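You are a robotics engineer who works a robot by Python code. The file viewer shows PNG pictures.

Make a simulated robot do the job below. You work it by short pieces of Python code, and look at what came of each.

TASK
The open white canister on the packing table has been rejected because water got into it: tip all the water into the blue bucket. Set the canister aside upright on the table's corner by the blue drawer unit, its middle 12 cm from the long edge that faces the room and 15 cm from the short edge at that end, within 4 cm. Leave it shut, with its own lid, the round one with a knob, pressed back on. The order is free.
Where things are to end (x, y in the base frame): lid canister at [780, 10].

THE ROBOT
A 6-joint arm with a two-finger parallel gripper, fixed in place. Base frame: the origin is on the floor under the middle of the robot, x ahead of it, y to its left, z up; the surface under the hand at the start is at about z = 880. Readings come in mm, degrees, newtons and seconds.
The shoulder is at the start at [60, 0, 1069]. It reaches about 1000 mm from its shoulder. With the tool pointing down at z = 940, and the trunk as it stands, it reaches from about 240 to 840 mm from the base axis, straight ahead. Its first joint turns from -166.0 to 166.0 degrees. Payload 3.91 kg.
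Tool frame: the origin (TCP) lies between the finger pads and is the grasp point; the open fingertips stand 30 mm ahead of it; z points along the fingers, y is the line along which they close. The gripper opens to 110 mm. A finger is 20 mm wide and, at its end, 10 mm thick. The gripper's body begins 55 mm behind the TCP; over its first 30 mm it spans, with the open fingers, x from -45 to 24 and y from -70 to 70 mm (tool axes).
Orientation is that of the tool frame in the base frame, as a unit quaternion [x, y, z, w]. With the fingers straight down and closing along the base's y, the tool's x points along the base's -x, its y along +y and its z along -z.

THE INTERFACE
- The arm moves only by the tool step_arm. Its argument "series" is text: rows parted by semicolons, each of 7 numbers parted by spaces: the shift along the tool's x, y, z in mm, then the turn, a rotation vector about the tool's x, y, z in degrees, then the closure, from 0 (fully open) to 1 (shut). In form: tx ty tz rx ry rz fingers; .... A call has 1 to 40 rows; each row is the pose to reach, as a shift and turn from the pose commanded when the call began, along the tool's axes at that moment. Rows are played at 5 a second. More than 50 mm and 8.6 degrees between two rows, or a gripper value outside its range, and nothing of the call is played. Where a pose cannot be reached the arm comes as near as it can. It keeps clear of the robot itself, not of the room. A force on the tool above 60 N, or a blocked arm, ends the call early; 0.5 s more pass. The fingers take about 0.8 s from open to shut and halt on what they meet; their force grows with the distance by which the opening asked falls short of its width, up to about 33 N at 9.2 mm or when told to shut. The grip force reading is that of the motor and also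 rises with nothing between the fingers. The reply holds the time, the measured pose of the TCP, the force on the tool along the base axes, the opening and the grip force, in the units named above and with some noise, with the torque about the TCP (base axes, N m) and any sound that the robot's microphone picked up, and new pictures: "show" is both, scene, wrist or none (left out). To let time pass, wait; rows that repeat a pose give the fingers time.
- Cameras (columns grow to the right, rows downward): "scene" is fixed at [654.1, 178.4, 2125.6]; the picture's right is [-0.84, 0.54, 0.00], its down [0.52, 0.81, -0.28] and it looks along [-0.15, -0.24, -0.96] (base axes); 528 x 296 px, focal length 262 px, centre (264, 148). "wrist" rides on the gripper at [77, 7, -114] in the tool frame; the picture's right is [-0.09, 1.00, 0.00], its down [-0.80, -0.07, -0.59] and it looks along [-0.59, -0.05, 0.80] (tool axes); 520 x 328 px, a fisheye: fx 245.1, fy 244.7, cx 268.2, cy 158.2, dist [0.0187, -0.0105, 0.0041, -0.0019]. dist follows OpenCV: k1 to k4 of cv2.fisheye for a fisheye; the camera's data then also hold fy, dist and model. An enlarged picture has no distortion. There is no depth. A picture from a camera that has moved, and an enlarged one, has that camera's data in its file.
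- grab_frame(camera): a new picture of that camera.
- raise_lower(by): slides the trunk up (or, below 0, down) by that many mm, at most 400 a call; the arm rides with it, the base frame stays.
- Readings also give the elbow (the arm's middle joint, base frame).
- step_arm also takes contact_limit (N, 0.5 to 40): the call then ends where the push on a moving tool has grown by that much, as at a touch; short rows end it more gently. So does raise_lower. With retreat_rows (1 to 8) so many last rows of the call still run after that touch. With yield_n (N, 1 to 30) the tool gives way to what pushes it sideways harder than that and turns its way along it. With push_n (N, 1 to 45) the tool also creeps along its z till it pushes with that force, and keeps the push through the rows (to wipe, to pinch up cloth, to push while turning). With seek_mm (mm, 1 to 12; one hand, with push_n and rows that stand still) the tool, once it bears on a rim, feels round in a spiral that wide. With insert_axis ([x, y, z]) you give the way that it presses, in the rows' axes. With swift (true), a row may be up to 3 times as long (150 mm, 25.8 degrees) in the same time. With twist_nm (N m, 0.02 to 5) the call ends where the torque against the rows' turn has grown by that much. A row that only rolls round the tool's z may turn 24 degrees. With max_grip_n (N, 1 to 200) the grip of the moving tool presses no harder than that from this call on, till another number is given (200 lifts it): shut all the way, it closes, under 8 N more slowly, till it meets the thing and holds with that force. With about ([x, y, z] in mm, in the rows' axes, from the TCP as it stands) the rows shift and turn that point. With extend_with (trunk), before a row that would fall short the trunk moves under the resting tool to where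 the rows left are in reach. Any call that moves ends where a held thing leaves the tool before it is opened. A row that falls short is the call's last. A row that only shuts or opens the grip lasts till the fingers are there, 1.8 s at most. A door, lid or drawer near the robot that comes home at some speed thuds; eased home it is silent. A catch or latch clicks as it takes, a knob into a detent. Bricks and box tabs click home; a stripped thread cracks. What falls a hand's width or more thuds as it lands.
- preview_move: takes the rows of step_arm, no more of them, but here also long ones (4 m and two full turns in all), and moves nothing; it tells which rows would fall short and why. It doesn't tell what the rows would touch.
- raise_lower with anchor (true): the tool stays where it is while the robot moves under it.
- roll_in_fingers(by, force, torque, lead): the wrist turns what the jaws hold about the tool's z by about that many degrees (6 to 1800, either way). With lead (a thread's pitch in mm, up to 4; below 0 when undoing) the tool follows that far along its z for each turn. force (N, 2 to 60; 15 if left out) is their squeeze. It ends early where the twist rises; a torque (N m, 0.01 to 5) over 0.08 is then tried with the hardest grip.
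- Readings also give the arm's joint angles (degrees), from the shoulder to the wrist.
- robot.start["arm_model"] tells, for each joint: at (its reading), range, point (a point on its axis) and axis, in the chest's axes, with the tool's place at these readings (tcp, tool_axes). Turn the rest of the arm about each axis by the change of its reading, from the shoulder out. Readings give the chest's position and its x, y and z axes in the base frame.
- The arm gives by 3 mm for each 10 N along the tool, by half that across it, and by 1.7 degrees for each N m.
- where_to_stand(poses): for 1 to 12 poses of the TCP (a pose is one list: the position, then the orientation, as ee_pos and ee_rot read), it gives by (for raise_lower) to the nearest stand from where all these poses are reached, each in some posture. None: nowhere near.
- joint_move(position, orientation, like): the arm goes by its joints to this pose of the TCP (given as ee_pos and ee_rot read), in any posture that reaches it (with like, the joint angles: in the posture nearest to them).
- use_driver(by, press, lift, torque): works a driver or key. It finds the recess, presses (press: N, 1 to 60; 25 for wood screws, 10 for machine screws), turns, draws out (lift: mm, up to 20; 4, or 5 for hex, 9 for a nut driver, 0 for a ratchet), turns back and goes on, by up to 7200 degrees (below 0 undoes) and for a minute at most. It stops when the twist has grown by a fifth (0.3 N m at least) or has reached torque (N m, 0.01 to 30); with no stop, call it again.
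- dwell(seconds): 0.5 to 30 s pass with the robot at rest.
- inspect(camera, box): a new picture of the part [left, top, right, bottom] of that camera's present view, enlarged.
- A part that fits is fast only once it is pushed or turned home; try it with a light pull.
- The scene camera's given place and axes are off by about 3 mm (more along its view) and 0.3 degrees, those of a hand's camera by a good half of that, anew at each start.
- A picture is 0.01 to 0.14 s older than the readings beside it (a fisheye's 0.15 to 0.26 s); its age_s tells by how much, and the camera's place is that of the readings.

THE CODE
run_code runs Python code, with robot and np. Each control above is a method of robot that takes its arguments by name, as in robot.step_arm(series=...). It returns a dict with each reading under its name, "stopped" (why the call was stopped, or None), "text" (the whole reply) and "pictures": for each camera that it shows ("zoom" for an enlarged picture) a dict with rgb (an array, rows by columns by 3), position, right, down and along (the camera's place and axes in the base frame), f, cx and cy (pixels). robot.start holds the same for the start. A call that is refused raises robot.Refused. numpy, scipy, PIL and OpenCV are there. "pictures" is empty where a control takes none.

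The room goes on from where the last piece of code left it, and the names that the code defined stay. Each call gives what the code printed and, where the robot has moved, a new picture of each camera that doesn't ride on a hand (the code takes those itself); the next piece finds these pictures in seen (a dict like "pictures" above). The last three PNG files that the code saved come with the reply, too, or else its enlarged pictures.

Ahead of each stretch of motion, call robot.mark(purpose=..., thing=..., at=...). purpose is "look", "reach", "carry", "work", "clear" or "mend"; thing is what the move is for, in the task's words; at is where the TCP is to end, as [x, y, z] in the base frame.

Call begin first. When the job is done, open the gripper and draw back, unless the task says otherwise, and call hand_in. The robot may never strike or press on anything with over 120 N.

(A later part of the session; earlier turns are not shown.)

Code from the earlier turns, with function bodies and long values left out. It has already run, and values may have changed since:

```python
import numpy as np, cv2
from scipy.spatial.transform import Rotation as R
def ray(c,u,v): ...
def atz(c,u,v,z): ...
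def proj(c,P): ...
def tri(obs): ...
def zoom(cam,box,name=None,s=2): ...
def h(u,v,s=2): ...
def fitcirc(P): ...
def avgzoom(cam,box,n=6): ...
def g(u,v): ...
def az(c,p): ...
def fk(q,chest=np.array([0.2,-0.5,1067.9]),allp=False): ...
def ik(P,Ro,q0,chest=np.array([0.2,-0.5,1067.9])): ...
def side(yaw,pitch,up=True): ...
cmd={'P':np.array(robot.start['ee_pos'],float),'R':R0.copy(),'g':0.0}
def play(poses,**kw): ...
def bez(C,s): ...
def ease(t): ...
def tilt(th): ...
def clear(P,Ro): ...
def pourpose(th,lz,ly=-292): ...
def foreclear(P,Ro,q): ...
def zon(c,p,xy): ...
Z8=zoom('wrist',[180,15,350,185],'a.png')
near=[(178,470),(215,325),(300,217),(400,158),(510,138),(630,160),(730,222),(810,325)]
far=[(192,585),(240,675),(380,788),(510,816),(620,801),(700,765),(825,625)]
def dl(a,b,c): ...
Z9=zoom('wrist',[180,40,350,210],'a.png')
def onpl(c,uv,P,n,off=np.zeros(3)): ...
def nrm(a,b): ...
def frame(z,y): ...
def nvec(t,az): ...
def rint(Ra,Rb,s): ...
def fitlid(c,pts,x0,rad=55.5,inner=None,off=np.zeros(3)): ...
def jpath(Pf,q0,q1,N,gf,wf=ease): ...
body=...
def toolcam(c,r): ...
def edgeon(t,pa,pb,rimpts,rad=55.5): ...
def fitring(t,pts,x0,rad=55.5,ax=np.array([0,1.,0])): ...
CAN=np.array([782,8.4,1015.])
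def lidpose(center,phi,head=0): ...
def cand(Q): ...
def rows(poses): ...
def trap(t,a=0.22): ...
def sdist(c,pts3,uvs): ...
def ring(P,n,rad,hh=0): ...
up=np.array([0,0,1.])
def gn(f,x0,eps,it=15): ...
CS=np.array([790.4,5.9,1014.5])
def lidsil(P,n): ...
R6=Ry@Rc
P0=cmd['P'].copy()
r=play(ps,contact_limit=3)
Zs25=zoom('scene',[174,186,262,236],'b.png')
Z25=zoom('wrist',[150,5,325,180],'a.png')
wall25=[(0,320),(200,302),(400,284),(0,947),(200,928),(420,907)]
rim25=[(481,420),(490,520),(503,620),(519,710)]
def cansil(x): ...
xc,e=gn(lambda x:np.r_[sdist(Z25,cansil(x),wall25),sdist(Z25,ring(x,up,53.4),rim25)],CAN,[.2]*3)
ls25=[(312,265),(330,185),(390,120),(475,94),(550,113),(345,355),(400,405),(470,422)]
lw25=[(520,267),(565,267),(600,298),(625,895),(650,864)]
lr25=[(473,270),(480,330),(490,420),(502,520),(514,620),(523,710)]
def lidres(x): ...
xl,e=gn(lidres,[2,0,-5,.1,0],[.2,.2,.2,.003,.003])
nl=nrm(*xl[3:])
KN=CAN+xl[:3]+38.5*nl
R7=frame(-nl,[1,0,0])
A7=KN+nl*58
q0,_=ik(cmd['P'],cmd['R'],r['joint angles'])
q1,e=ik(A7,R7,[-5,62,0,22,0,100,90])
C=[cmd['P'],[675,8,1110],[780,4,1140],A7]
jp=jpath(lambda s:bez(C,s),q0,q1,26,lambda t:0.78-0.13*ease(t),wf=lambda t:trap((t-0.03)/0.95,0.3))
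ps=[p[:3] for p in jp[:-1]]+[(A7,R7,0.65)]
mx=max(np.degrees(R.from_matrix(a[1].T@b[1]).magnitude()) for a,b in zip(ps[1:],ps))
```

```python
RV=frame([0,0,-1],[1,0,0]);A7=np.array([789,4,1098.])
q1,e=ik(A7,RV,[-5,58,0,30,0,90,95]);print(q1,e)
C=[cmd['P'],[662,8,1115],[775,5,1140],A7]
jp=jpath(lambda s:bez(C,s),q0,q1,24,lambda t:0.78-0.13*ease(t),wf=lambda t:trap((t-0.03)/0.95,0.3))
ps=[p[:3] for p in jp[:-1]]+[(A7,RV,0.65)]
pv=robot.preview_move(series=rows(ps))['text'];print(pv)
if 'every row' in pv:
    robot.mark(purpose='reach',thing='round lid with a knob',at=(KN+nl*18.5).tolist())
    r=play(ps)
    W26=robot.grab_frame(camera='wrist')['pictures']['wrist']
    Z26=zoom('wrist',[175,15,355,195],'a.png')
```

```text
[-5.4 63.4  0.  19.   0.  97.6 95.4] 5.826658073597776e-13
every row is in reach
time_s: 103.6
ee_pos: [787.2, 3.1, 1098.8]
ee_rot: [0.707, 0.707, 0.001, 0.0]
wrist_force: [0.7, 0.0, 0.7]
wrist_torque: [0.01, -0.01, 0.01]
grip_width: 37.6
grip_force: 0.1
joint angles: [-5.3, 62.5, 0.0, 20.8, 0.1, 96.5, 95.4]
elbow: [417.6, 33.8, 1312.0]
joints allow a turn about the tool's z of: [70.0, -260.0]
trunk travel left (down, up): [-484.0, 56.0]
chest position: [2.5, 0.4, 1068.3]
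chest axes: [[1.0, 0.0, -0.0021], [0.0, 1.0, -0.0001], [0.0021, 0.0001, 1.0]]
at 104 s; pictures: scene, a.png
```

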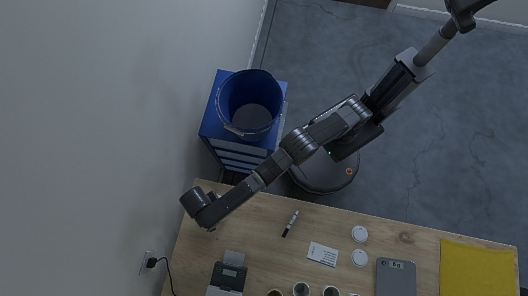

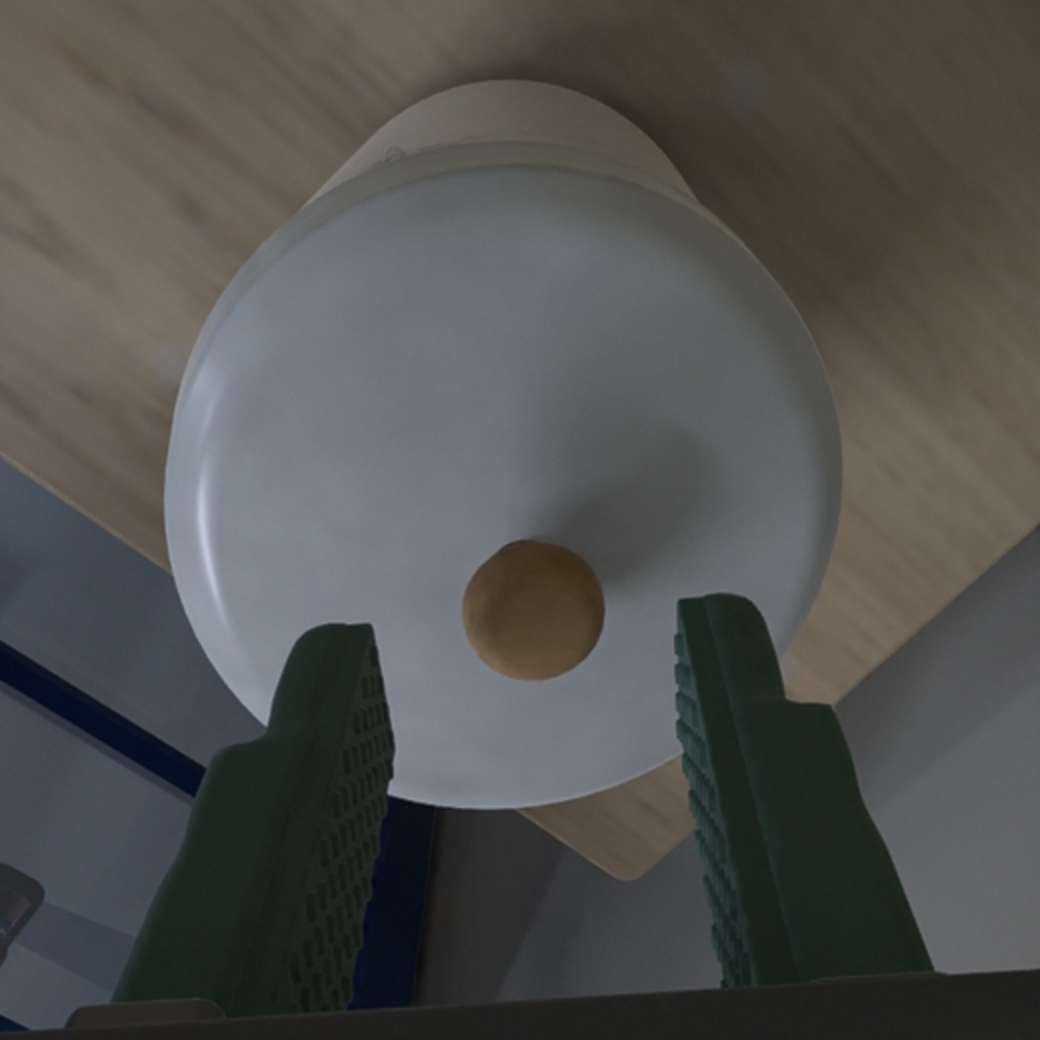

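```python
print(Z26['position'])
for z in (1044,1047,1050): print(z,atz(Z26,*h(533.5,611),z),np.linalg.norm(atz(Z26,*h(462,611),z)-atz(Z26,*h(605,611),z)))
print('ref width',np.linalg.norm(atz(Z8,*h(441,590),921)-atz(Z8,*h(583,590),921)),np.linalg.norm(atz(Z9,*h(439,574),921)-atz(Z9,*h(624,574),921)))
zt=r['ee_pos'][2]-30;tp=[atz(Z26,*h(*p),zt) for p in [(372,624),(679,600),(395,745)]];print(tp,(tp[1]+tp[2])/2)
b26=[(345,162),(390,120),(450,88),(510,79),(570,88),(630,120),(670,160)]
for z in (878,880,882): print(z,gn(lambda x:sdist(Z26,ring(np.r_[x,z],up,53.4),b26),CAN[:2],[.2,.2]))
```

```text
[ 794.    79.2 1211.8]
1044 [ 786.1   -0.4 1044. ] 21.864276447112825
1047 [ 786.2    1.  1047. ] 21.47337758333849
1050 [ 786.4    2.4 1050. ] 21.082478719564154
ref width 21.226715506793717 21.23326227278788
[array([ 766. ,   11.4, 1068.8]), array([ 806.2,   11.2, 1068.8]), array([ 766. ,   -7.3, 1068.8])] [ 786.1    1.9 1068.8]
878 (array([780.2,   4.4]), array([-1.3,  0.5,  0.5,  0.5, -0.1, -0.3, -0.5]))
880 (array([780.3,   4.5]), array([-1.1,  0.6,  0.4,  0.4, -0.2, -0.2, -0.3]))
882 (array([780.3,   4.6]), array([-1. ,  0.6,  0.3,  0.3, -0.2, -0.2, -0.2]))
at 104 s; pictures: none, as the robot has not moved
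```

```python
Kc=np.array([789.2,3.9,1048.]);G7=Kc+nl*18.5;P0=cmd['P'].copy()
robot.mark(purpose='reach',thing='round lid with a knob',at=G7.tolist())
r=play([(bez([P0,G7],ease(i/6)),rint(RV,R7,ease(i/6)),0.65+0.07*ease(i/6)) for i in range(1,7)]+[(G7,R7,1.0)],max_grip_n=11,contact_limit=4)
Z27=zoom('wrist',[165,25,365,225],'a.png')
if r['stopped'] is None and r['grip_width']>15:
    robot.mark(purpose='work',thing='round lid with a knob',at=[783.6,7.2,1060])
    V=np.array([783.6,7.2,1048+8+18.5])
    r=play([(bez([G7,V],ease(i/5)),rint(R7,RV,ease(i/5)),1.0) for i in range(1,6)])
    Z28=zoom('wrist',[165,25,365,225],'b.png')
    Zs28=zoom('scene',[174,186,262,236],'c.png')
```

```text
time_s: 107.1
ee_pos: [790.4, 2.2, 1065.7]
ee_rot: [0.706, 0.705, -0.018, -0.07]
wrist_force: [-1.4, -0.5, 2.5]
wrist_torque: [-0.03, 0.04, -0.01]
grip_width: 20.7
grip_force: 9.9
joint angles: [-4.0, 69.8, 0.0, 10.4, 4.8, 106.4, 95.1]
elbow: [444.3, 26.0, 1261.0]
joints allow a turn about the tool's z of: [70.0, -260.0]
trunk travel left (down, up): [-484.0, 56.0]
chest position: [2.3, 0.4, 1068.3]
chest axes: [[1.0, 0.0, -0.002], [0.0, 1.0, -0.0001], [0.002, 0.0001, 1.0]]
time_s: 108.8
ee_pos: [783.6, 6.3, 1073.9]
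ee_rot: [0.707, 0.707, -0.001, -0.001]
wrist_force: [0.0, 0.8, -0.4]
wrist_torque: [0.0, 0.0, -0.01]
grip_width: 20.7
grip_force: 9.3
joint angles: [-5.7, 62.0, 0.0, 25.5, 0.0, 92.7, 95.7]
elbow: [415.4, 36.3, 1316.6]
joints allow a turn about the tool's z of: [70.0, -260.0]
trunk travel left (down, up): [-484.0, 56.0]
chest position: [2.5, 0.5, 1068.3]
chest axes: [[1.0, 0.0, -0.0022], [0.0, 1.0, -0.0002], [0.0022, 0.0002, 1.0]]
at 109 s; pictures: scene, a.png, b.png, c.png
```

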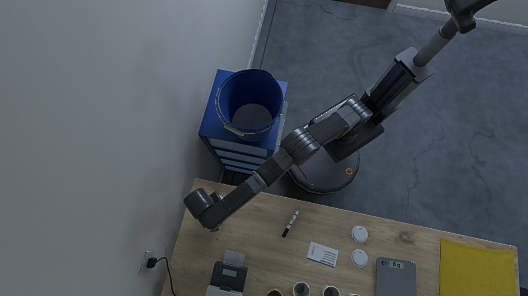

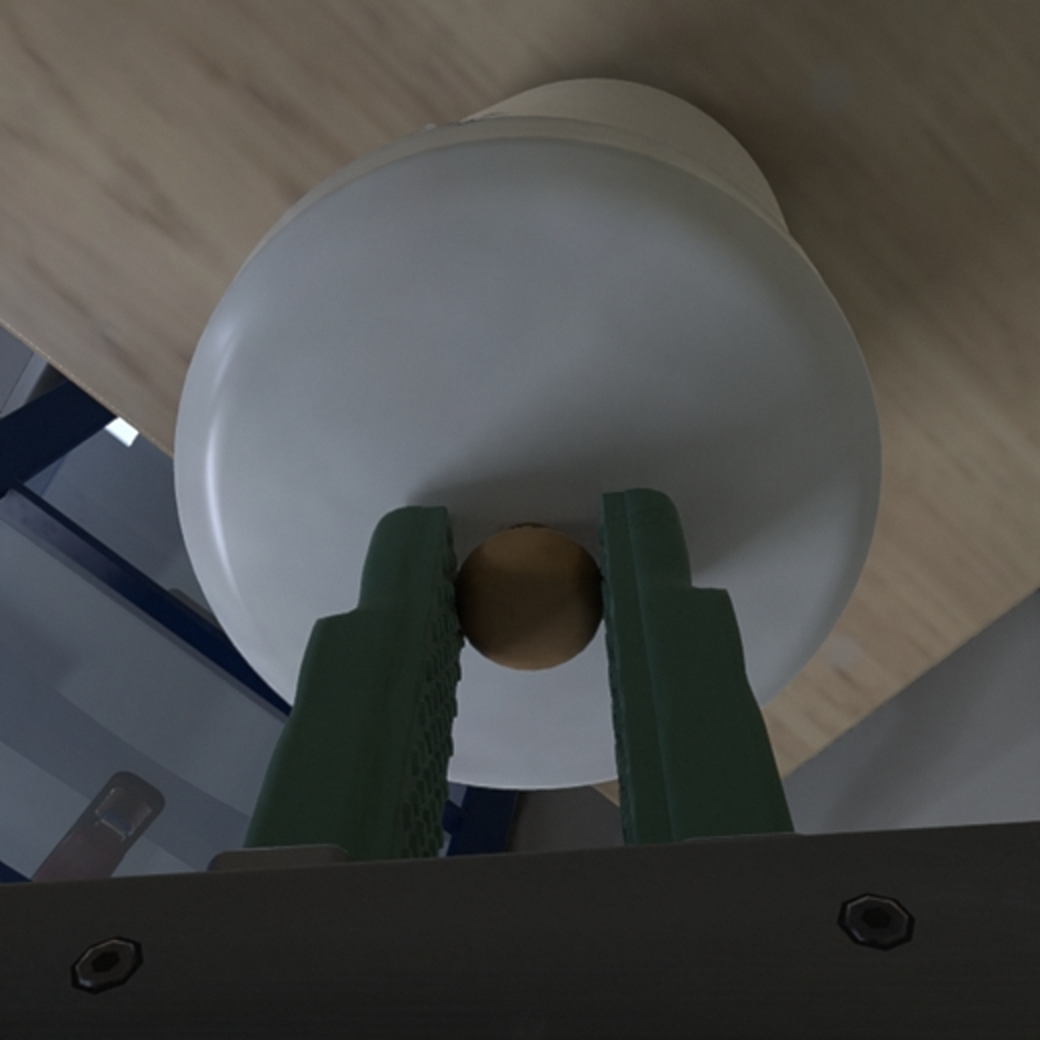

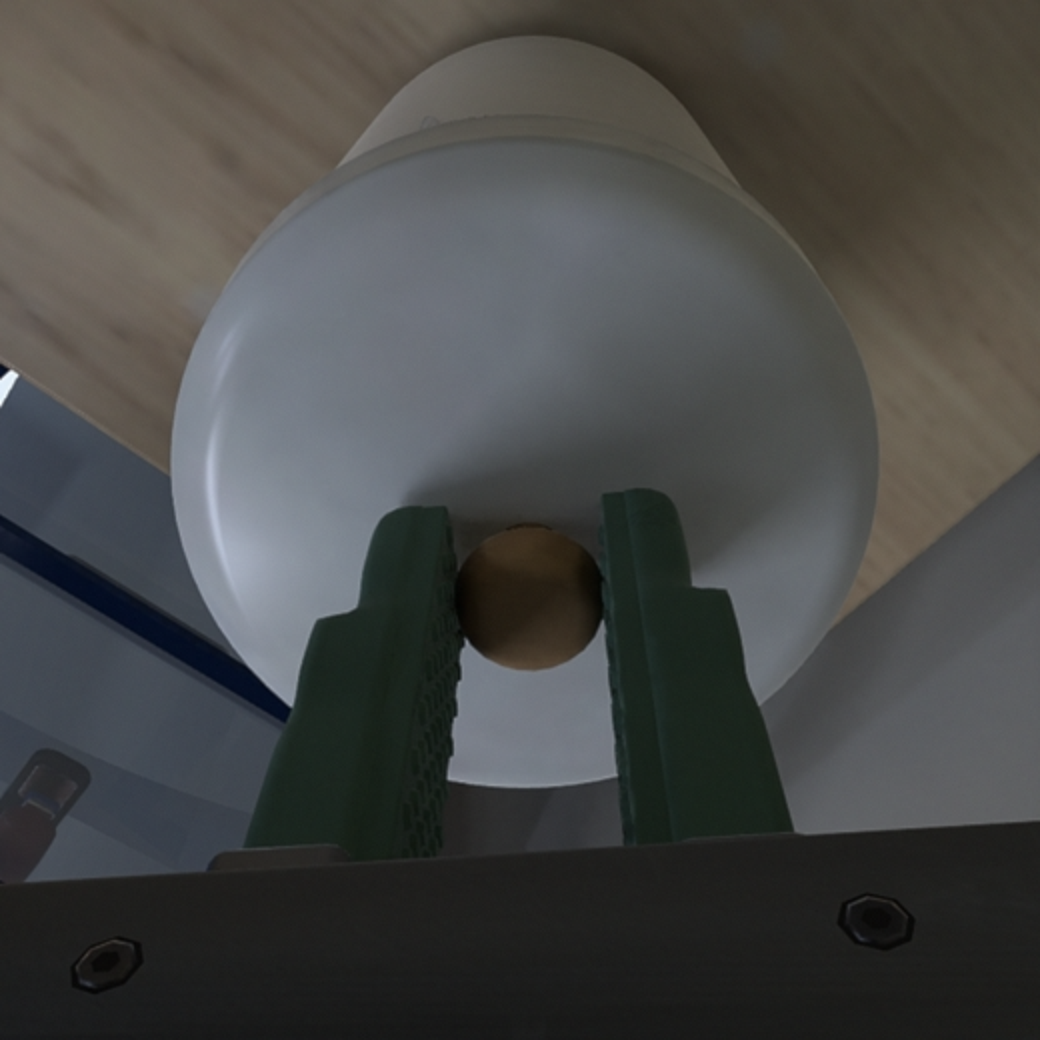

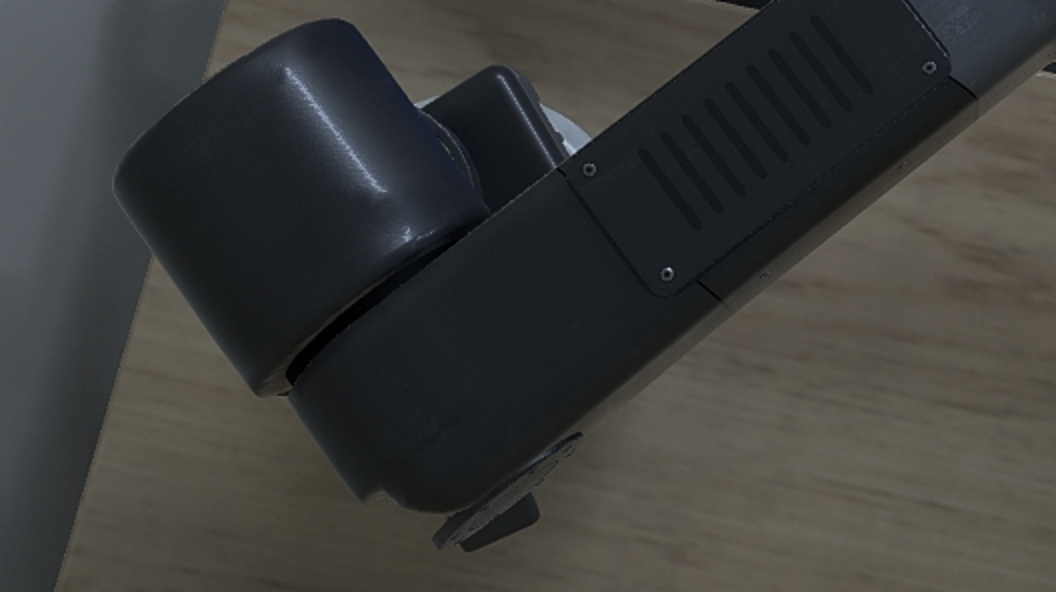

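```python
b28=[(375,112),(410,78),(470,46),(535,35),(600,48),(650,80),(690,120)]
w28=[(342,162),(360,133),(740,188),(715,152)]
xb,e=gn(lambda x:sdist(Z28,cansil(np.r_[x,1010]),b28+w28),CAN[:2],[.2,.2]);print('can',xb,e)
s28=[(171,470),(185,375),(240,264),(310,193),(770,215),(830,295),(867,375),(880,460),(865,560),(825,640),(765,705),(610,779),(530,788),(455,782),(285,703),(225,640),(185,560)]
def lr_(x):
    n=nrm(*x[3:]);return np.r_[sdist(Z28,lidsil(x[:3],n),s28),2*(proj(Z28,x[:3]+38.5*n)[0]-h(530,598.5))]
xl2,e=gn(lr_,[782,6,1016,0.001,0.001],[.2,.2,.2,.003,.003]);print('lid',xl2[:3],np.degrees(np.arctan(xl2[3:])),e)
def lr8(x):
    n=nrm(*x[3:]);return np.r_[sdist(Z8,lidsil(x[:3],n),near+far),2*(proj(Z8,x[:3]+38.5*n)[0]-h(512,590))]
x8,e=gn(lr8,[721,282,880,0.001,0.001],[.2,.2,.2,.003,.003]);print('same fit, lid flat on table',x8[:3],np.degrees(np.arctan(x8[3:])),e)
```

```text
can [780.7   7.1] [-1.3 -0.5  0.2 -0.1 -0.1  1.3  0.4  1.6 -0.5 -0.7 -0.7]
lid [ 780.8    6.5 1016. ] [ 1.3 -0.4] [ 0.2  0.5 -1.1  1.1 -0.7  0.3  0.5  0.4 -0.3 -0.7 -0.6  0.3  0.6  0.4  0.2 -0.8 -0.6 -0.1  0.3]
same fit, lid flat on table [721.7 281.8 880.5] [-0.4 -0.1] [ 0.9 -0.1 -0.6  0.1  0.3  0.2  0.3 -0.2 -0.7  0.  -0.2  0.4  0.3  0.  -0.7  0.1  0.1]
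at 109 s; pictures: none, as the robot has not moved
```

```python
P0=cmd['P'].copy();Rc=cmd['R'].copy();Ry=R.from_euler('y',-1.3,degrees=True).as_matrix();piv=P0-[0,0,57]
P1=piv+Ry@(P0-piv)+[0,0.4,0];R8=Ry@Rc
robot.mark(purpose='work',thing='round lid with a knob, pressed on the canister',at=(P1-[0,0,15]).tolist())
r=play([(P1-[0,0,d],R8,1.0) for d in (0.5,2,4,6,8,10,12,14,16,17.5,19)],contact_limit=5)
Z29=zoom('wrist',[165,25,365,225],'a.png')
```

```text
time_s: 111.3
ee_pos: [781.3, 6.5, 1060.8]
ee_rot: [0.707, 0.707, 0.008, 0.006]
wrist_force: [0.8, 0.3, 0.5]
wrist_torque: [0.01, -0.03, -0.01]
grip_width: 20.7
grip_force: 10.0
joint angles: [-5.7, 61.1, 0.0, 29.4, 0.1, 88.2, 95.7]
elbow: [410.3, 36.3, 1320.0]
joints allow a turn about the tool's z of: [70.0, -260.0]
trunk travel left (down, up): [-484.0, 56.0]
chest position: [2.5, 0.6, 1068.2]
chest axes: [[1.0, 0.0, -0.0021], [0.0, 1.0, -0.0003], [0.0021, 0.0003, 1.0]]
stopped in row 10: the force on the tool changed by as much as was asked; the commanded pose now lies on the row's line, as far along as the tool got
at 111 s; pictures: scene, a.png
```

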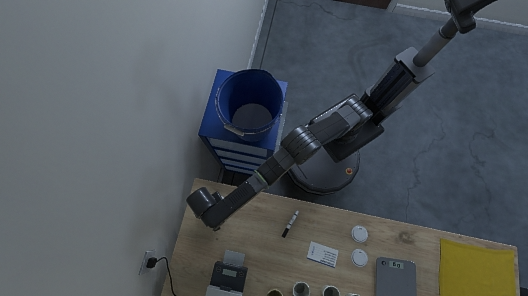

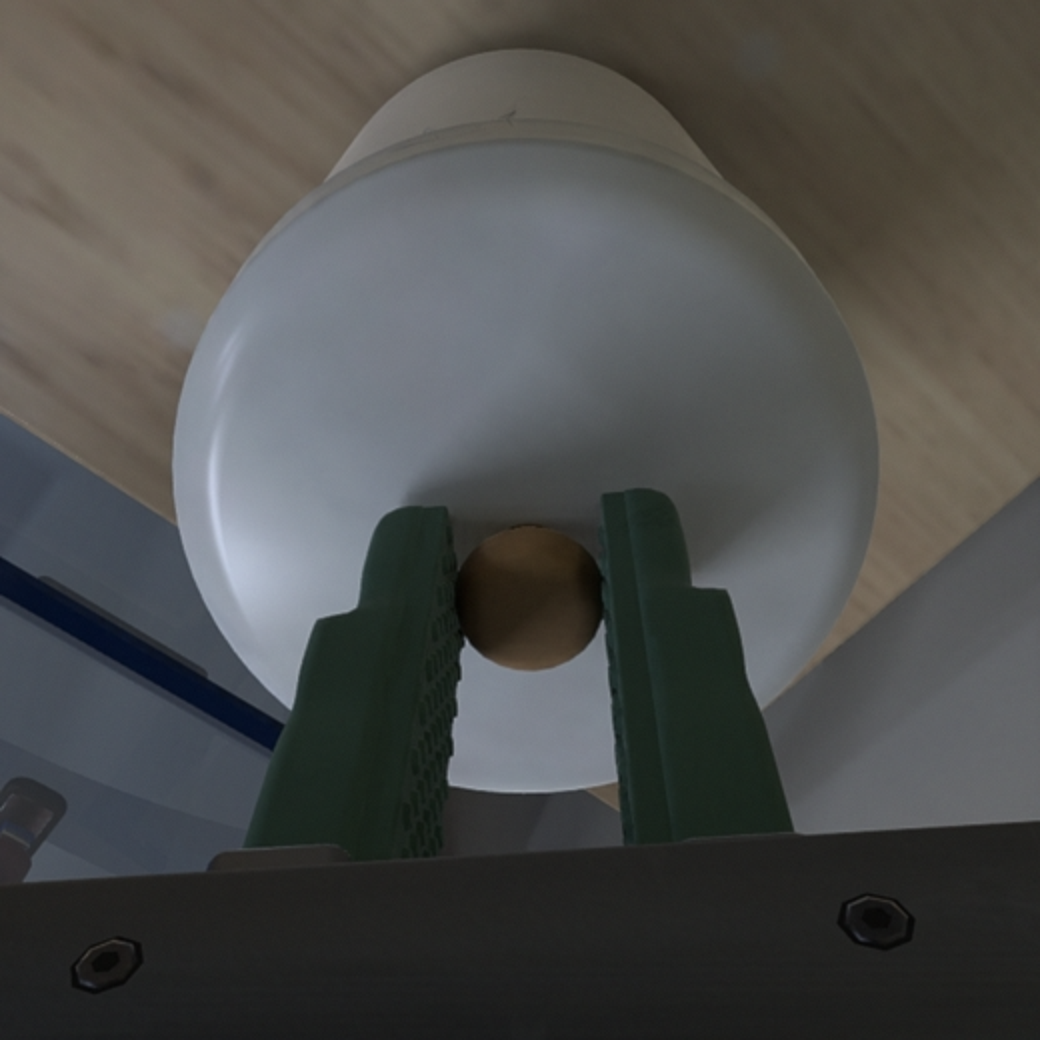

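```python
P0=cmd['P'].copy();Rc=cmd['R'].copy()
r=play([(P0,Rc,1.0)]*8,push_n=25,max_grip_n=20)
cmd['P']=np.array(r['ee_pos'],float)
Z30=zoom('wrist',[165,25,365,225],'a.png')
```

```text
time_s: 113.2
ee_pos: [781.3, 7.0, 1057.3]
ee_rot: [0.707, 0.707, 0.008, 0.007]
wrist_force: [-1.0, 2.9, 23.7]
mean force: [-0.63, 2.21, 19.49]
wrist_torque: [0.04, 0.32, 0.01]
grip_width: 20.4
grip_force: 19.4
joint angles: [-5.7, 61.7, 0.0, 28.9, 0.1, 88.2, 95.7]
elbow: [410.9, 35.2, 1315.9]
joints allow a turn about the tool's z of: [70.0, -260.0]
trunk travel left (down, up): [-484.0, 56.0]
chest position: [0.1, 0.5, 1068.5]
chest axes: [[1.0, 0.0, 0.0001], [0.0, 1.0, -0.0004], [-0.0001, 0.0004, 1.0]]
heard: snap
at 113 s; pictures: scene, a.png
```

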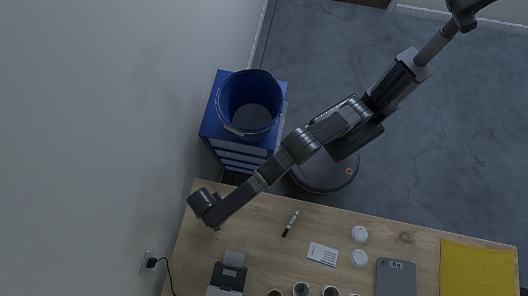

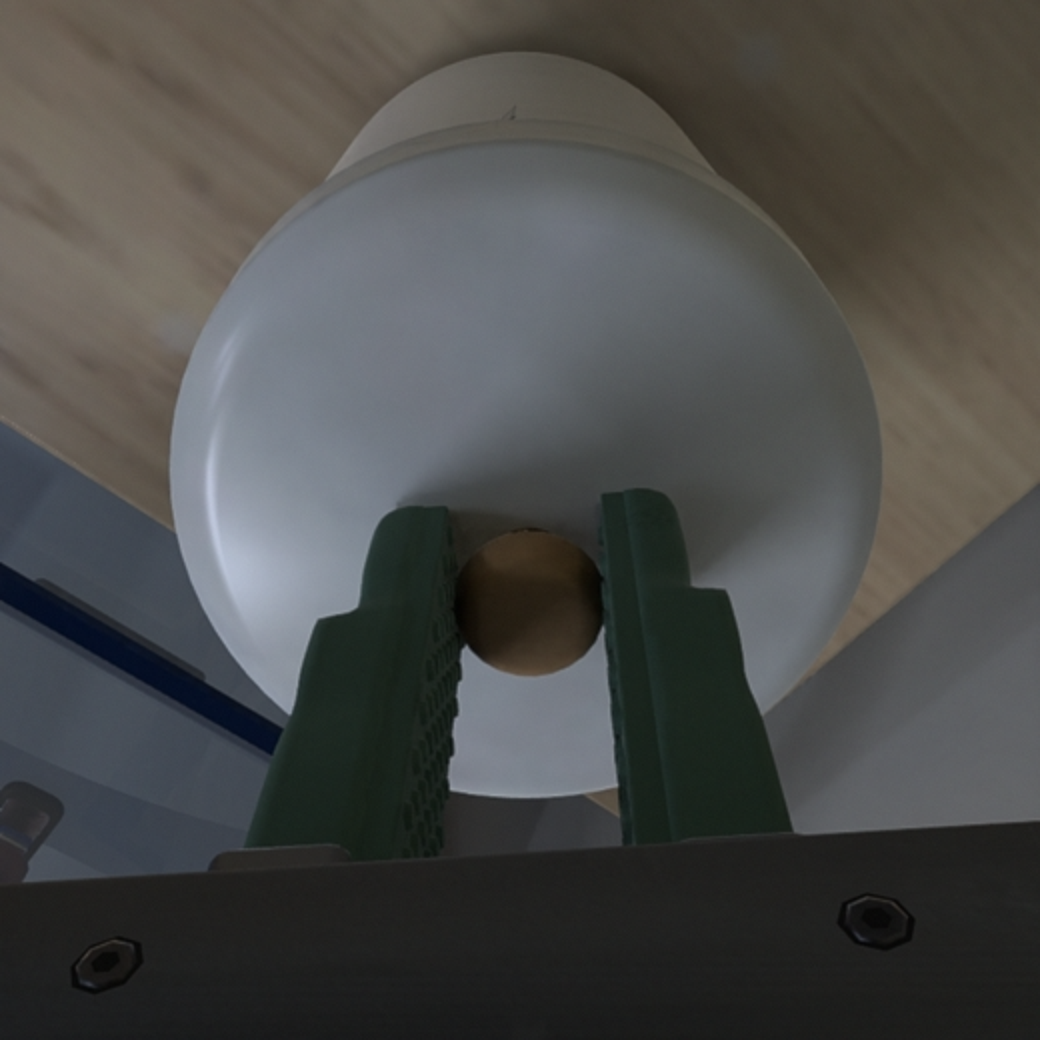

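```python
P0=cmd['P'].copy();Rc=cmd['R'].copy()
robot.mark(purpose='work',thing='round lid with a knob, light pull',at=[781.3,7,1061])
r=play([(P0+[0,0,d],Rc,1.0) for d in (3,6,9,11,11,11,11)])
print(r['ee_pos'])
Z31=zoom('wrist',[165,25,365,225],'a.png')
```

```text
time_s: 114.7
ee_pos: [781.7, 6.8, 1057.4]
ee_rot: [0.707, 0.707, 0.008, 0.004]
wrist_force: [-1.6, 1.2, 4.0]
mean force: [-1.7, 1.62, 4.51]
wrist_torque: [0.01, 0.1, -0.01]
grip_width: 19.8
grip_force: 19.0
joint angles: [-5.7, 61.5, 0.0, 29.0, 0.2, 88.5, 95.7]
elbow: [412.0, 36.0, 1318.5]
joints allow a turn about the tool's z of: [70.0, -260.0]
trunk travel left (down, up): [-484.0, 56.0]
chest position: [1.8, -0.6, 1067.7]
chest axes: [[1.0, 0.0, -0.0016], [0.0, 1.0, -0.0003], [0.0016, 0.0003, 1.0]]
[781.7, 6.8, 1057.4]
at 115 s; pictures: scene, a.png
```

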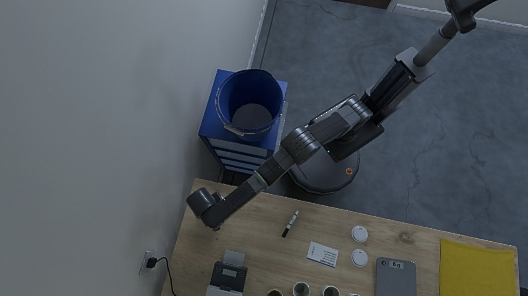

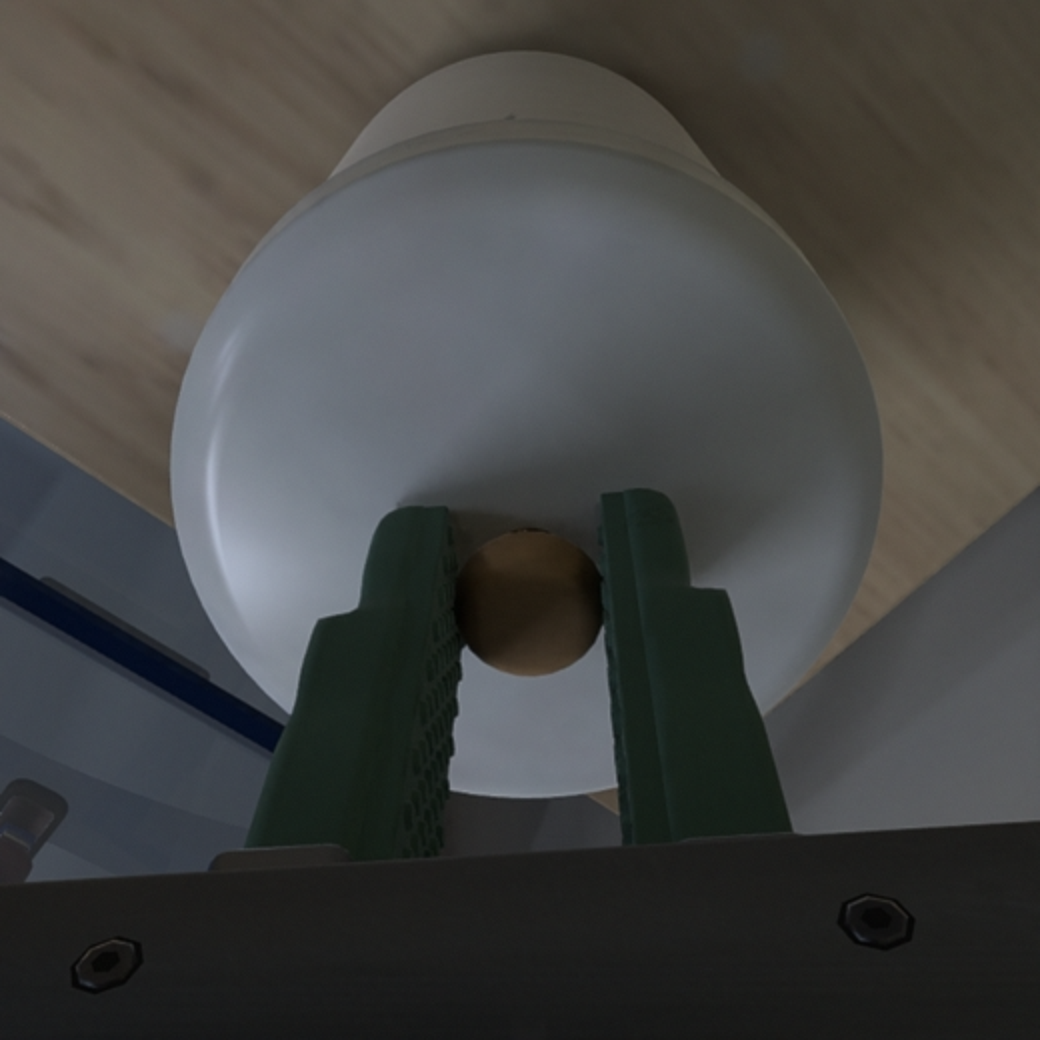

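```python
cmd['P']=np.array(r['ee_pos'],float)-[0,0,2.6]
P0=cmd['P'].copy()
r=play([(P0+[0,0,d],Rc,1.0) for d in (3,6,7.5,7.5,7.5,7.5,7.5)])
Z32=zoom('wrist',[165,25,365,225],'a.png')
```

```text
time_s: 116.2
ee_pos: [782.6, 6.4, 1063.4]
ee_rot: [0.707, 0.707, 0.008, 0.005]
wrist_force: [-0.6, 0.3, 0.0]
mean force: [-0.3, 0.29, -0.49]
wrist_torque: [0.01, 0.02, -0.01]
grip_width: 19.8
grip_force: 19.1
joint angles: [-5.7, 61.1, 0.0, 28.9, 0.1, 88.8, 95.7]
elbow: [410.8, 32.8, 1319.2]
joints allow a turn about the tool's z of: [70.0, -260.0]
trunk travel left (down, up): [-484.0, 56.0]
chest position: [3.2, 1.2, 1068.1]
chest axes: [[1.0, 0.0, -0.0022], [0.0, 1.0, -0.0002], [0.0022, 0.0002, 1.0]]
heard: pop
at 116 s; pictures: scene, a.png
```

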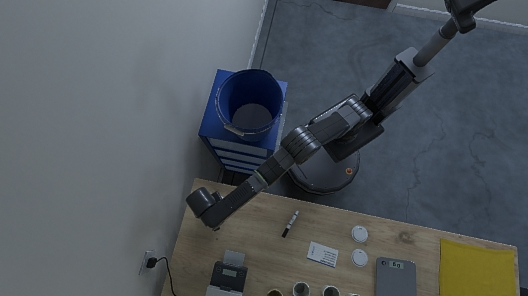

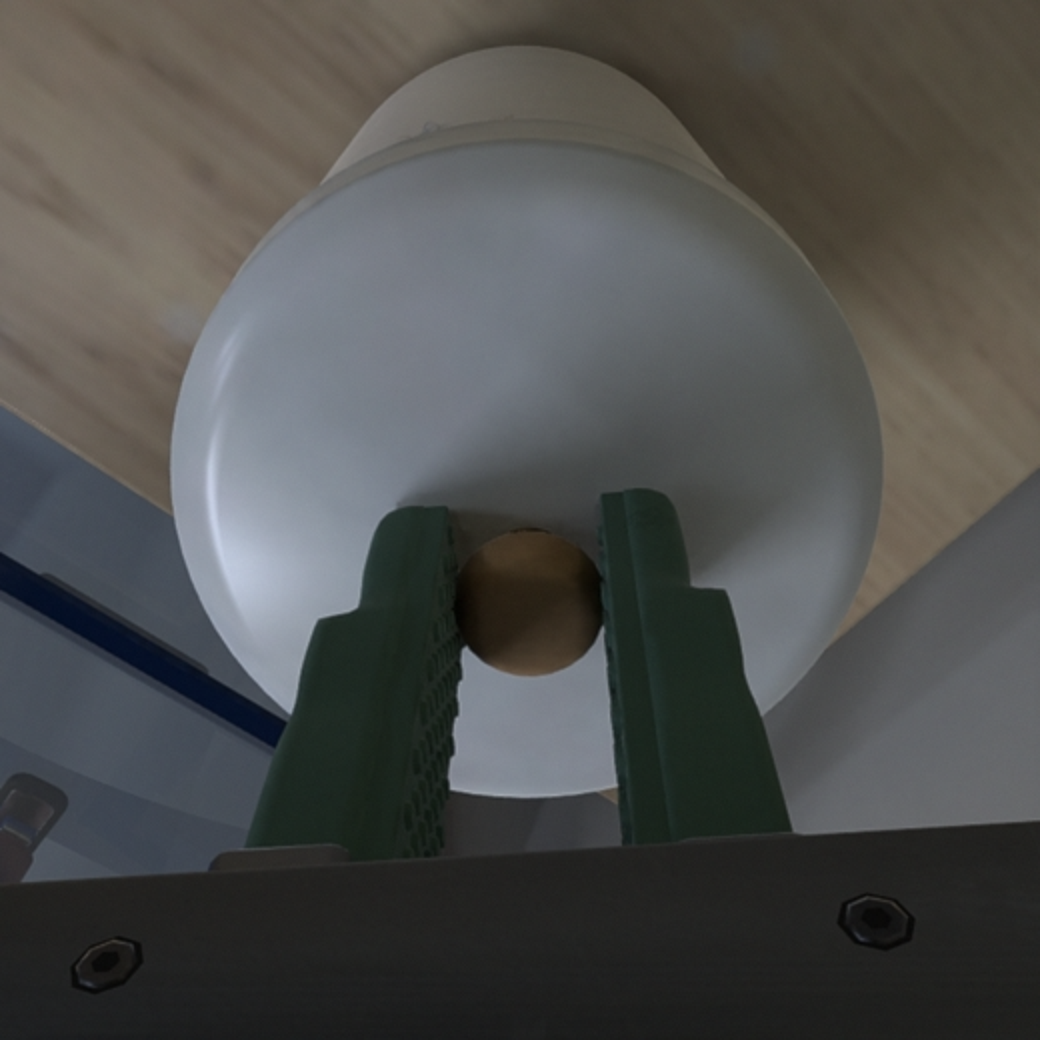

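```python
cmd['P']=np.array(r['ee_pos'],float)
P0=cmd['P'].copy()
robot.mark(purpose='mend',thing='round lid with a knob, lifted clear to press it on again',at=(P0+[0,0,22]).tolist())
r=play([(P0+[0,0,22*ease(i/5)],Rc,1.0) for i in range(1,6)],max_grip_n=12)
robot.grab_frame(camera='wrist')
Z33=zoom('wrist',[165,25,365,225],'a.png')
```

```text
time_s: 117.7
ee_pos: [781.7, 7.2, 1085.7]
ee_rot: [0.706, 0.708, 0.009, 0.009]
wrist_force: [0.4, 0.0, -1.2]
wrist_torque: [0.0, 0.0, -0.01]
grip_width: 20.5
grip_force: 13.1
joint angles: [-5.8, 60.2, 0.0, 27.1, -0.2, 91.1, 95.8]
elbow: [407.1, 34.0, 1324.7]
joints allow a turn about the tool's z of: [70.0, -260.0]
trunk travel left (down, up): [-484.0, 56.0]
chest position: [3.2, 1.1, 1068.1]
chest axes: [[1.0, 0.0, -0.0021], [0.0, 1.0, -0.0001], [0.0021, 0.0001, 1.0]]
at 118 s; pictures: scene, a.png
```

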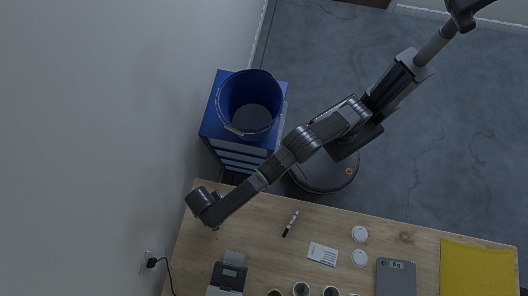

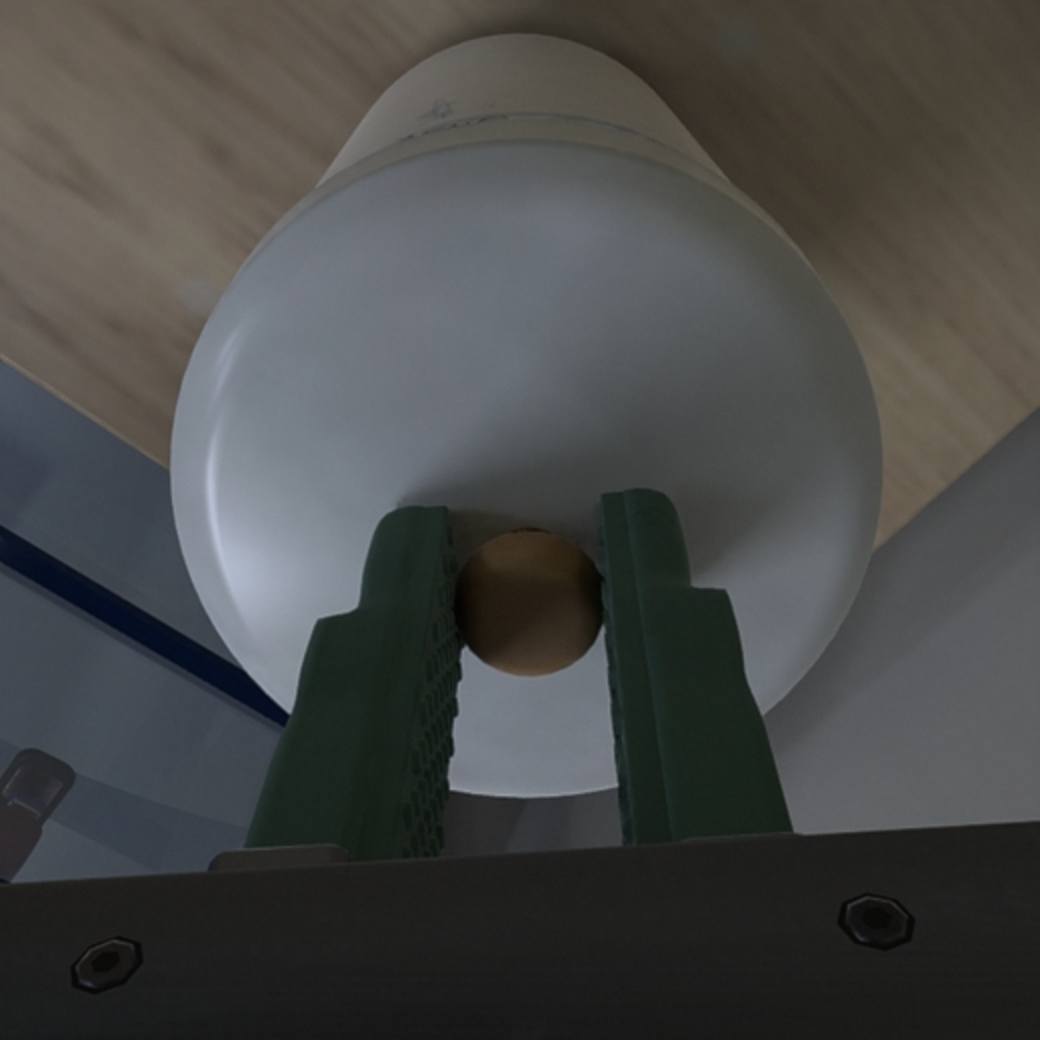

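```python
b33=[(368,110),(400,77),(460,43),(520,33),(585,45),(635,75),(675,116),(320,183),(345,144),(725,177),(700,146)]
xb,e=gn(lambda x:sdist(Z33,cansil(np.r_[x,1010]),b33),CAN[:2],[.2,.2]);print('can',xb,e)
s33=[(170,470),(184,376),(238,271),(310,198),(770,216),(832,295),(870,377),(883,465),(868,565),(830,642),(768,712),(612,789),(530,798),(455,792),(287,712),(225,649),(185,566)]
def lr_(x):
    n=nrm(*x[3:]);return np.r_[sdist(Z33,lidsil(x[:3],n),s33),2*(proj(Z33,x[:3]+38.5*n)[0]-h(530,603.5))]
xl2,e=gn(lr_,[782,6,1026,0.001,0.001],[.2,.2,.2,.003,.003]);print('lid',xl2[:3],np.degrees(np.arctan(xl2[3:])),e)
```

```text
can [781.3   5.1] [-0.4  0.   0.1  0.1 -0.2  0.3 -0.1  0.4 -0.3  0.1 -0.2]
lid [ 780.7    4.4 1030. ] [-0.5  0.5] [ 0.4  0.1 -0.9  1.4 -1.1 -0.4  0.2  0.7  0.2  0.2 -0.2 -0.2  0.1 -0.2  0.6 -0.9 -0.   0.1 -0.1]
at 118 s; pictures: none, as the robot has not moved
```

```python
cmd['P']=np.array(r['ee_pos'],float);P0=cmd['P'].copy()
robot.mark(purpose='work',thing='round lid with a knob, pressed on the canister',at=[782,7.5,1057])
r=play([(P0+[0.5,0.5,-d],Rc,1.0) for d in (2,6,10,14,18,21,23.5,25.5,27)],contact_limit=6)
if r['ee_pos'][2]<1062:
    P0=cmd['P'].copy();Rc=cmd['R'].copy()
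    r=play([(P0,Rc,1.0)]*10,push_n=32,max_grip_n=26)
    cmd['P']=np.array(r['ee_pos'],float)
Z34=zoom('wrist',[165,25,365,225],'a.png')
```

```text
time_s: 119.8
ee_pos: [781.5, 7.8, 1059.3]
ee_rot: [0.706, 0.708, 0.008, 0.008]
wrist_force: [-0.9, 0.8, 1.4]
wrist_torque: [0.05, 0.1, -0.02]
grip_width: 20.5
grip_force: 13.4
joint angles: [-5.8, 61.2, 0.0, 29.5, -0.1, 87.8, 95.8]
elbow: [409.4, 36.7, 1320.7]
joints allow a turn about the tool's z of: [70.0, -260.0]
trunk travel left (down, up): [-484.0, 56.0]
chest position: [3.0, 1.2, 1068.1]
chest axes: [[1.0, 0.0, -0.0019], [0.0, 1.0, -0.0002], [0.0019, 0.0002, 1.0]]
time_s: 121.9
ee_pos: [781.0, 7.5, 1058.6]
ee_rot: [0.707, 0.707, 0.01, 0.009]
wrist_force: [-1.5, 0.8, 32.1]
mean force: [-1.13, 0.64, 25.79]
wrist_torque: [0.03, 0.36, -0.01]
grip_width: 19.9
grip_force: 25.3
joint angles: [-5.8, 61.8, 0.0, 29.0, -0.2, 87.9, 95.8]
elbow: [411.3, 35.9, 1314.5]
joints allow a turn about the tool's z of: [70.0, -260.0]
trunk travel left (down, up): [-484.0, 56.0]
chest position: [-1.3, 0.3, 1068.6]
chest axes: [[1.0, 0.0, 0.0009], [0.0, 1.0, -0.0002], [-0.0009, 0.0002, 1.0]]
heard: snap
at 122 s; pictures: scene, a.png
```

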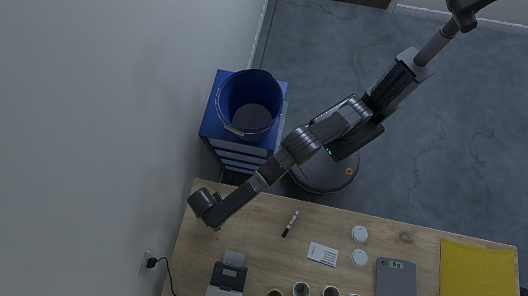

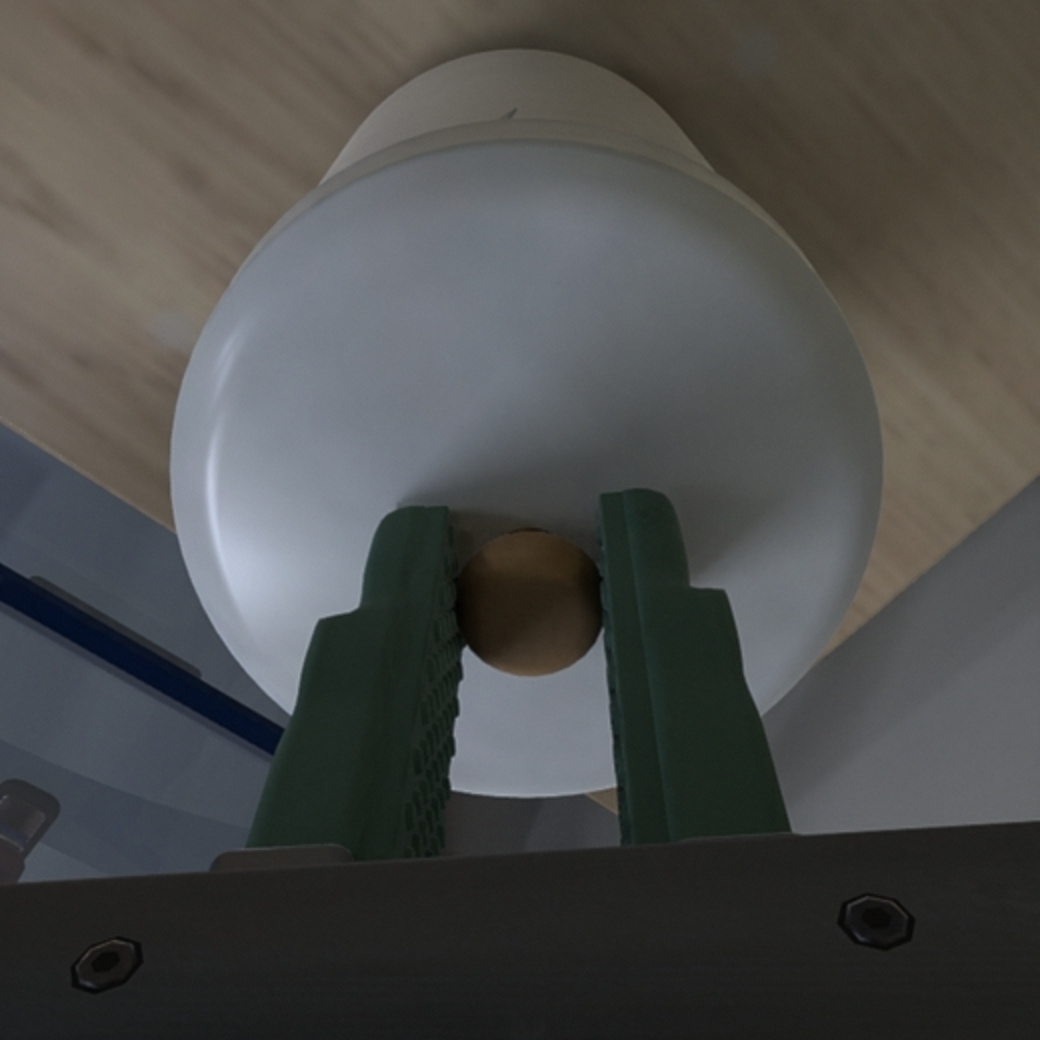

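```python
def quiet(poses,**kw):
    r=robot.step_arm(series=rows(poses),**kw);cmd['P']=np.array(poses[-1][0],float)
    print(r['time_s'],r['ee_pos'],r.get('mean force'),r['stopped'],[l for l in r['text'].split('\n') if 'heard' in l]);return r
robot.mark(purpose='work',thing='round lid with a knob, light pull',at=[781,7.5,1059])
P0=cmd['P'].copy()
r=quiet([(P0+[0,0,d],Rc,1.0) for d in (4,9,13,15,15,15,15,15)])
print(r.keys())
```

```text
123.6 [781.4, 7.5, 1058.7] [-2.47, 1.64, 5.05] None []
dict_keys(['stopped', 'text', 'time_s', 'ee_pos', 'ee_rot', 'wrist_force', 'mean force', 'wrist_torque', 'grip_width', 'grip_force', 'joint angles', 'elbow', "joints allow a turn about the tool's z of", 'trunk travel left (down, up)', 'chest position', 'chest axes', 'pictures'])
at 124 s; pictures: scene
```

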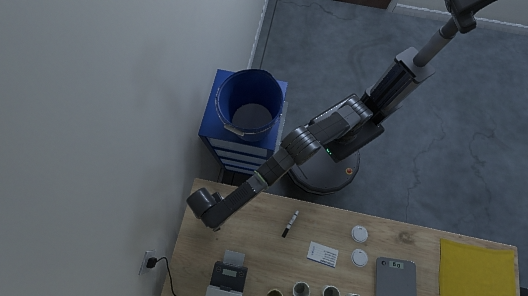

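```python
for k in range(8):
    fz=r['mean force'][2]
    if fz<-0.95 or 'pop' in r['text']: break
    d=float(np.clip((fz+1.1)/2.6,0.25,2.3));P0=cmd['P'].copy()
    r=quiet([(P0+[0,0,d],Rc,1.0)]*5)
Z35=zoom('wrist',[165,25,365,225],'a.png')
```

```text
124.7 [781.0, 7.5, 1058.7] [0.23, -0.21, 0.01] None []
125.8 [781.0, 7.5, 1058.8] [0.39, 0.38, -0.29] None []
126.9 [781.0, 7.5, 1058.7] [0.29, 0.3, -0.48] None []
128.0 [781.0, 7.5, 1058.7] [0.13, 0.02, -0.07] None []
129.1 [783.0, 7.5, 1059.0] [-0.04, -0.19, 0.74] None ['heard: pop']
at 129 s; pictures: scene, a.png
```

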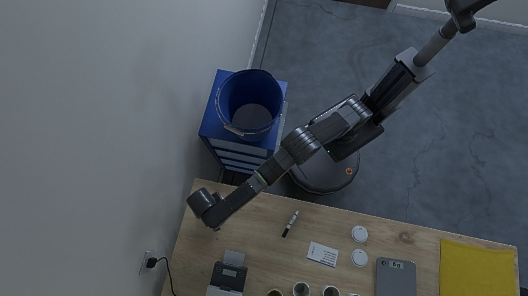

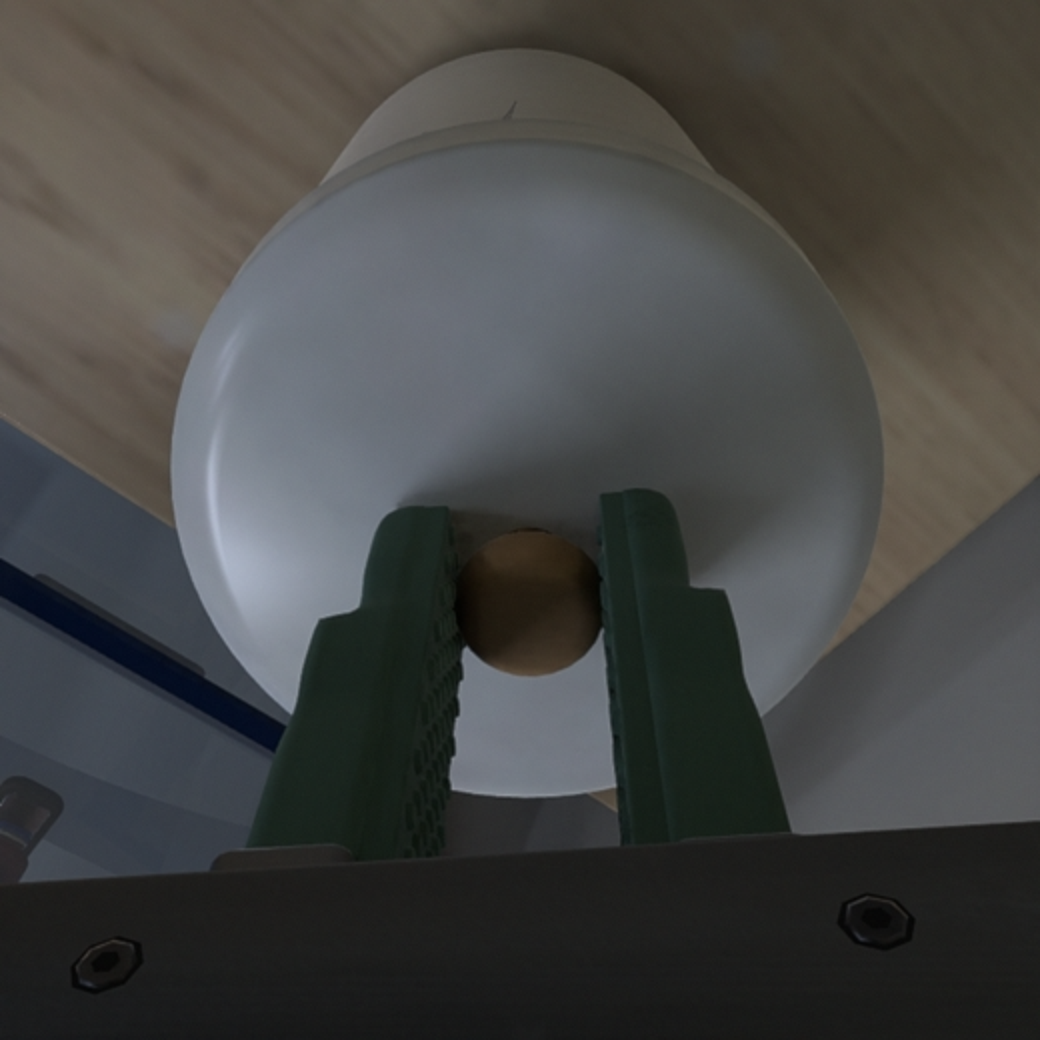

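```python
cmd['P']=np.array(r['ee_pos'],float);P0=cmd['P'].copy()
robot.mark(purpose='mend',thing='round lid with a knob, lifted clear to press it on again',at=(P0+[0,0,25]).tolist())
r=play([(P0+[0,0,25*ease(i/5)],Rc,1.0) for i in range(1,6)],max_grip_n=12)
robot.grab_frame(camera='wrist')
Z36=zoom('wrist',[165,25,365,225],'a.png')
for nm,sl in [('canister',np.s_[5:55,170:350]),('lid',np.s_[150:400,70:460])]:
    print(nm,cv2.phaseCorrelate(Z33['rgb'][sl].mean(2),Z36['rgb'][sl].mean(2)))
```

```text
time_s: 130.4
ee_pos: [783.7, 7.3, 1082.3]
ee_rot: [0.707, 0.707, 0.007, 0.007]
wrist_force: [-1.2, 0.2, -0.4]
wrist_torque: [0.0, 0.02, -0.01]
grip_width: 20.2
grip_force: 14.3
joint angles: [-5.8, 60.9, 0.0, 26.1, -0.1, 91.7, 95.8]
elbow: [411.5, 36.2, 1323.2]
joints allow a turn about the tool's z of: [70.0, -260.0]
trunk travel left (down, up): [-484.0, 56.0]
chest position: [2.7, 0.3, 1068.8]
chest axes: [[1.0, 0.0, -0.0022], [0.0, 1.0, -0.0002], [0.0022, 0.0002, 1.0]]
canister ((-0.7751830100470727, 1.2258386285473435), 1.0432531061585197)
lid ((0.08603772450285874, 0.16157185355447723), 0.9289242703063716)
at 130 s; pictures: scene, a.png
```

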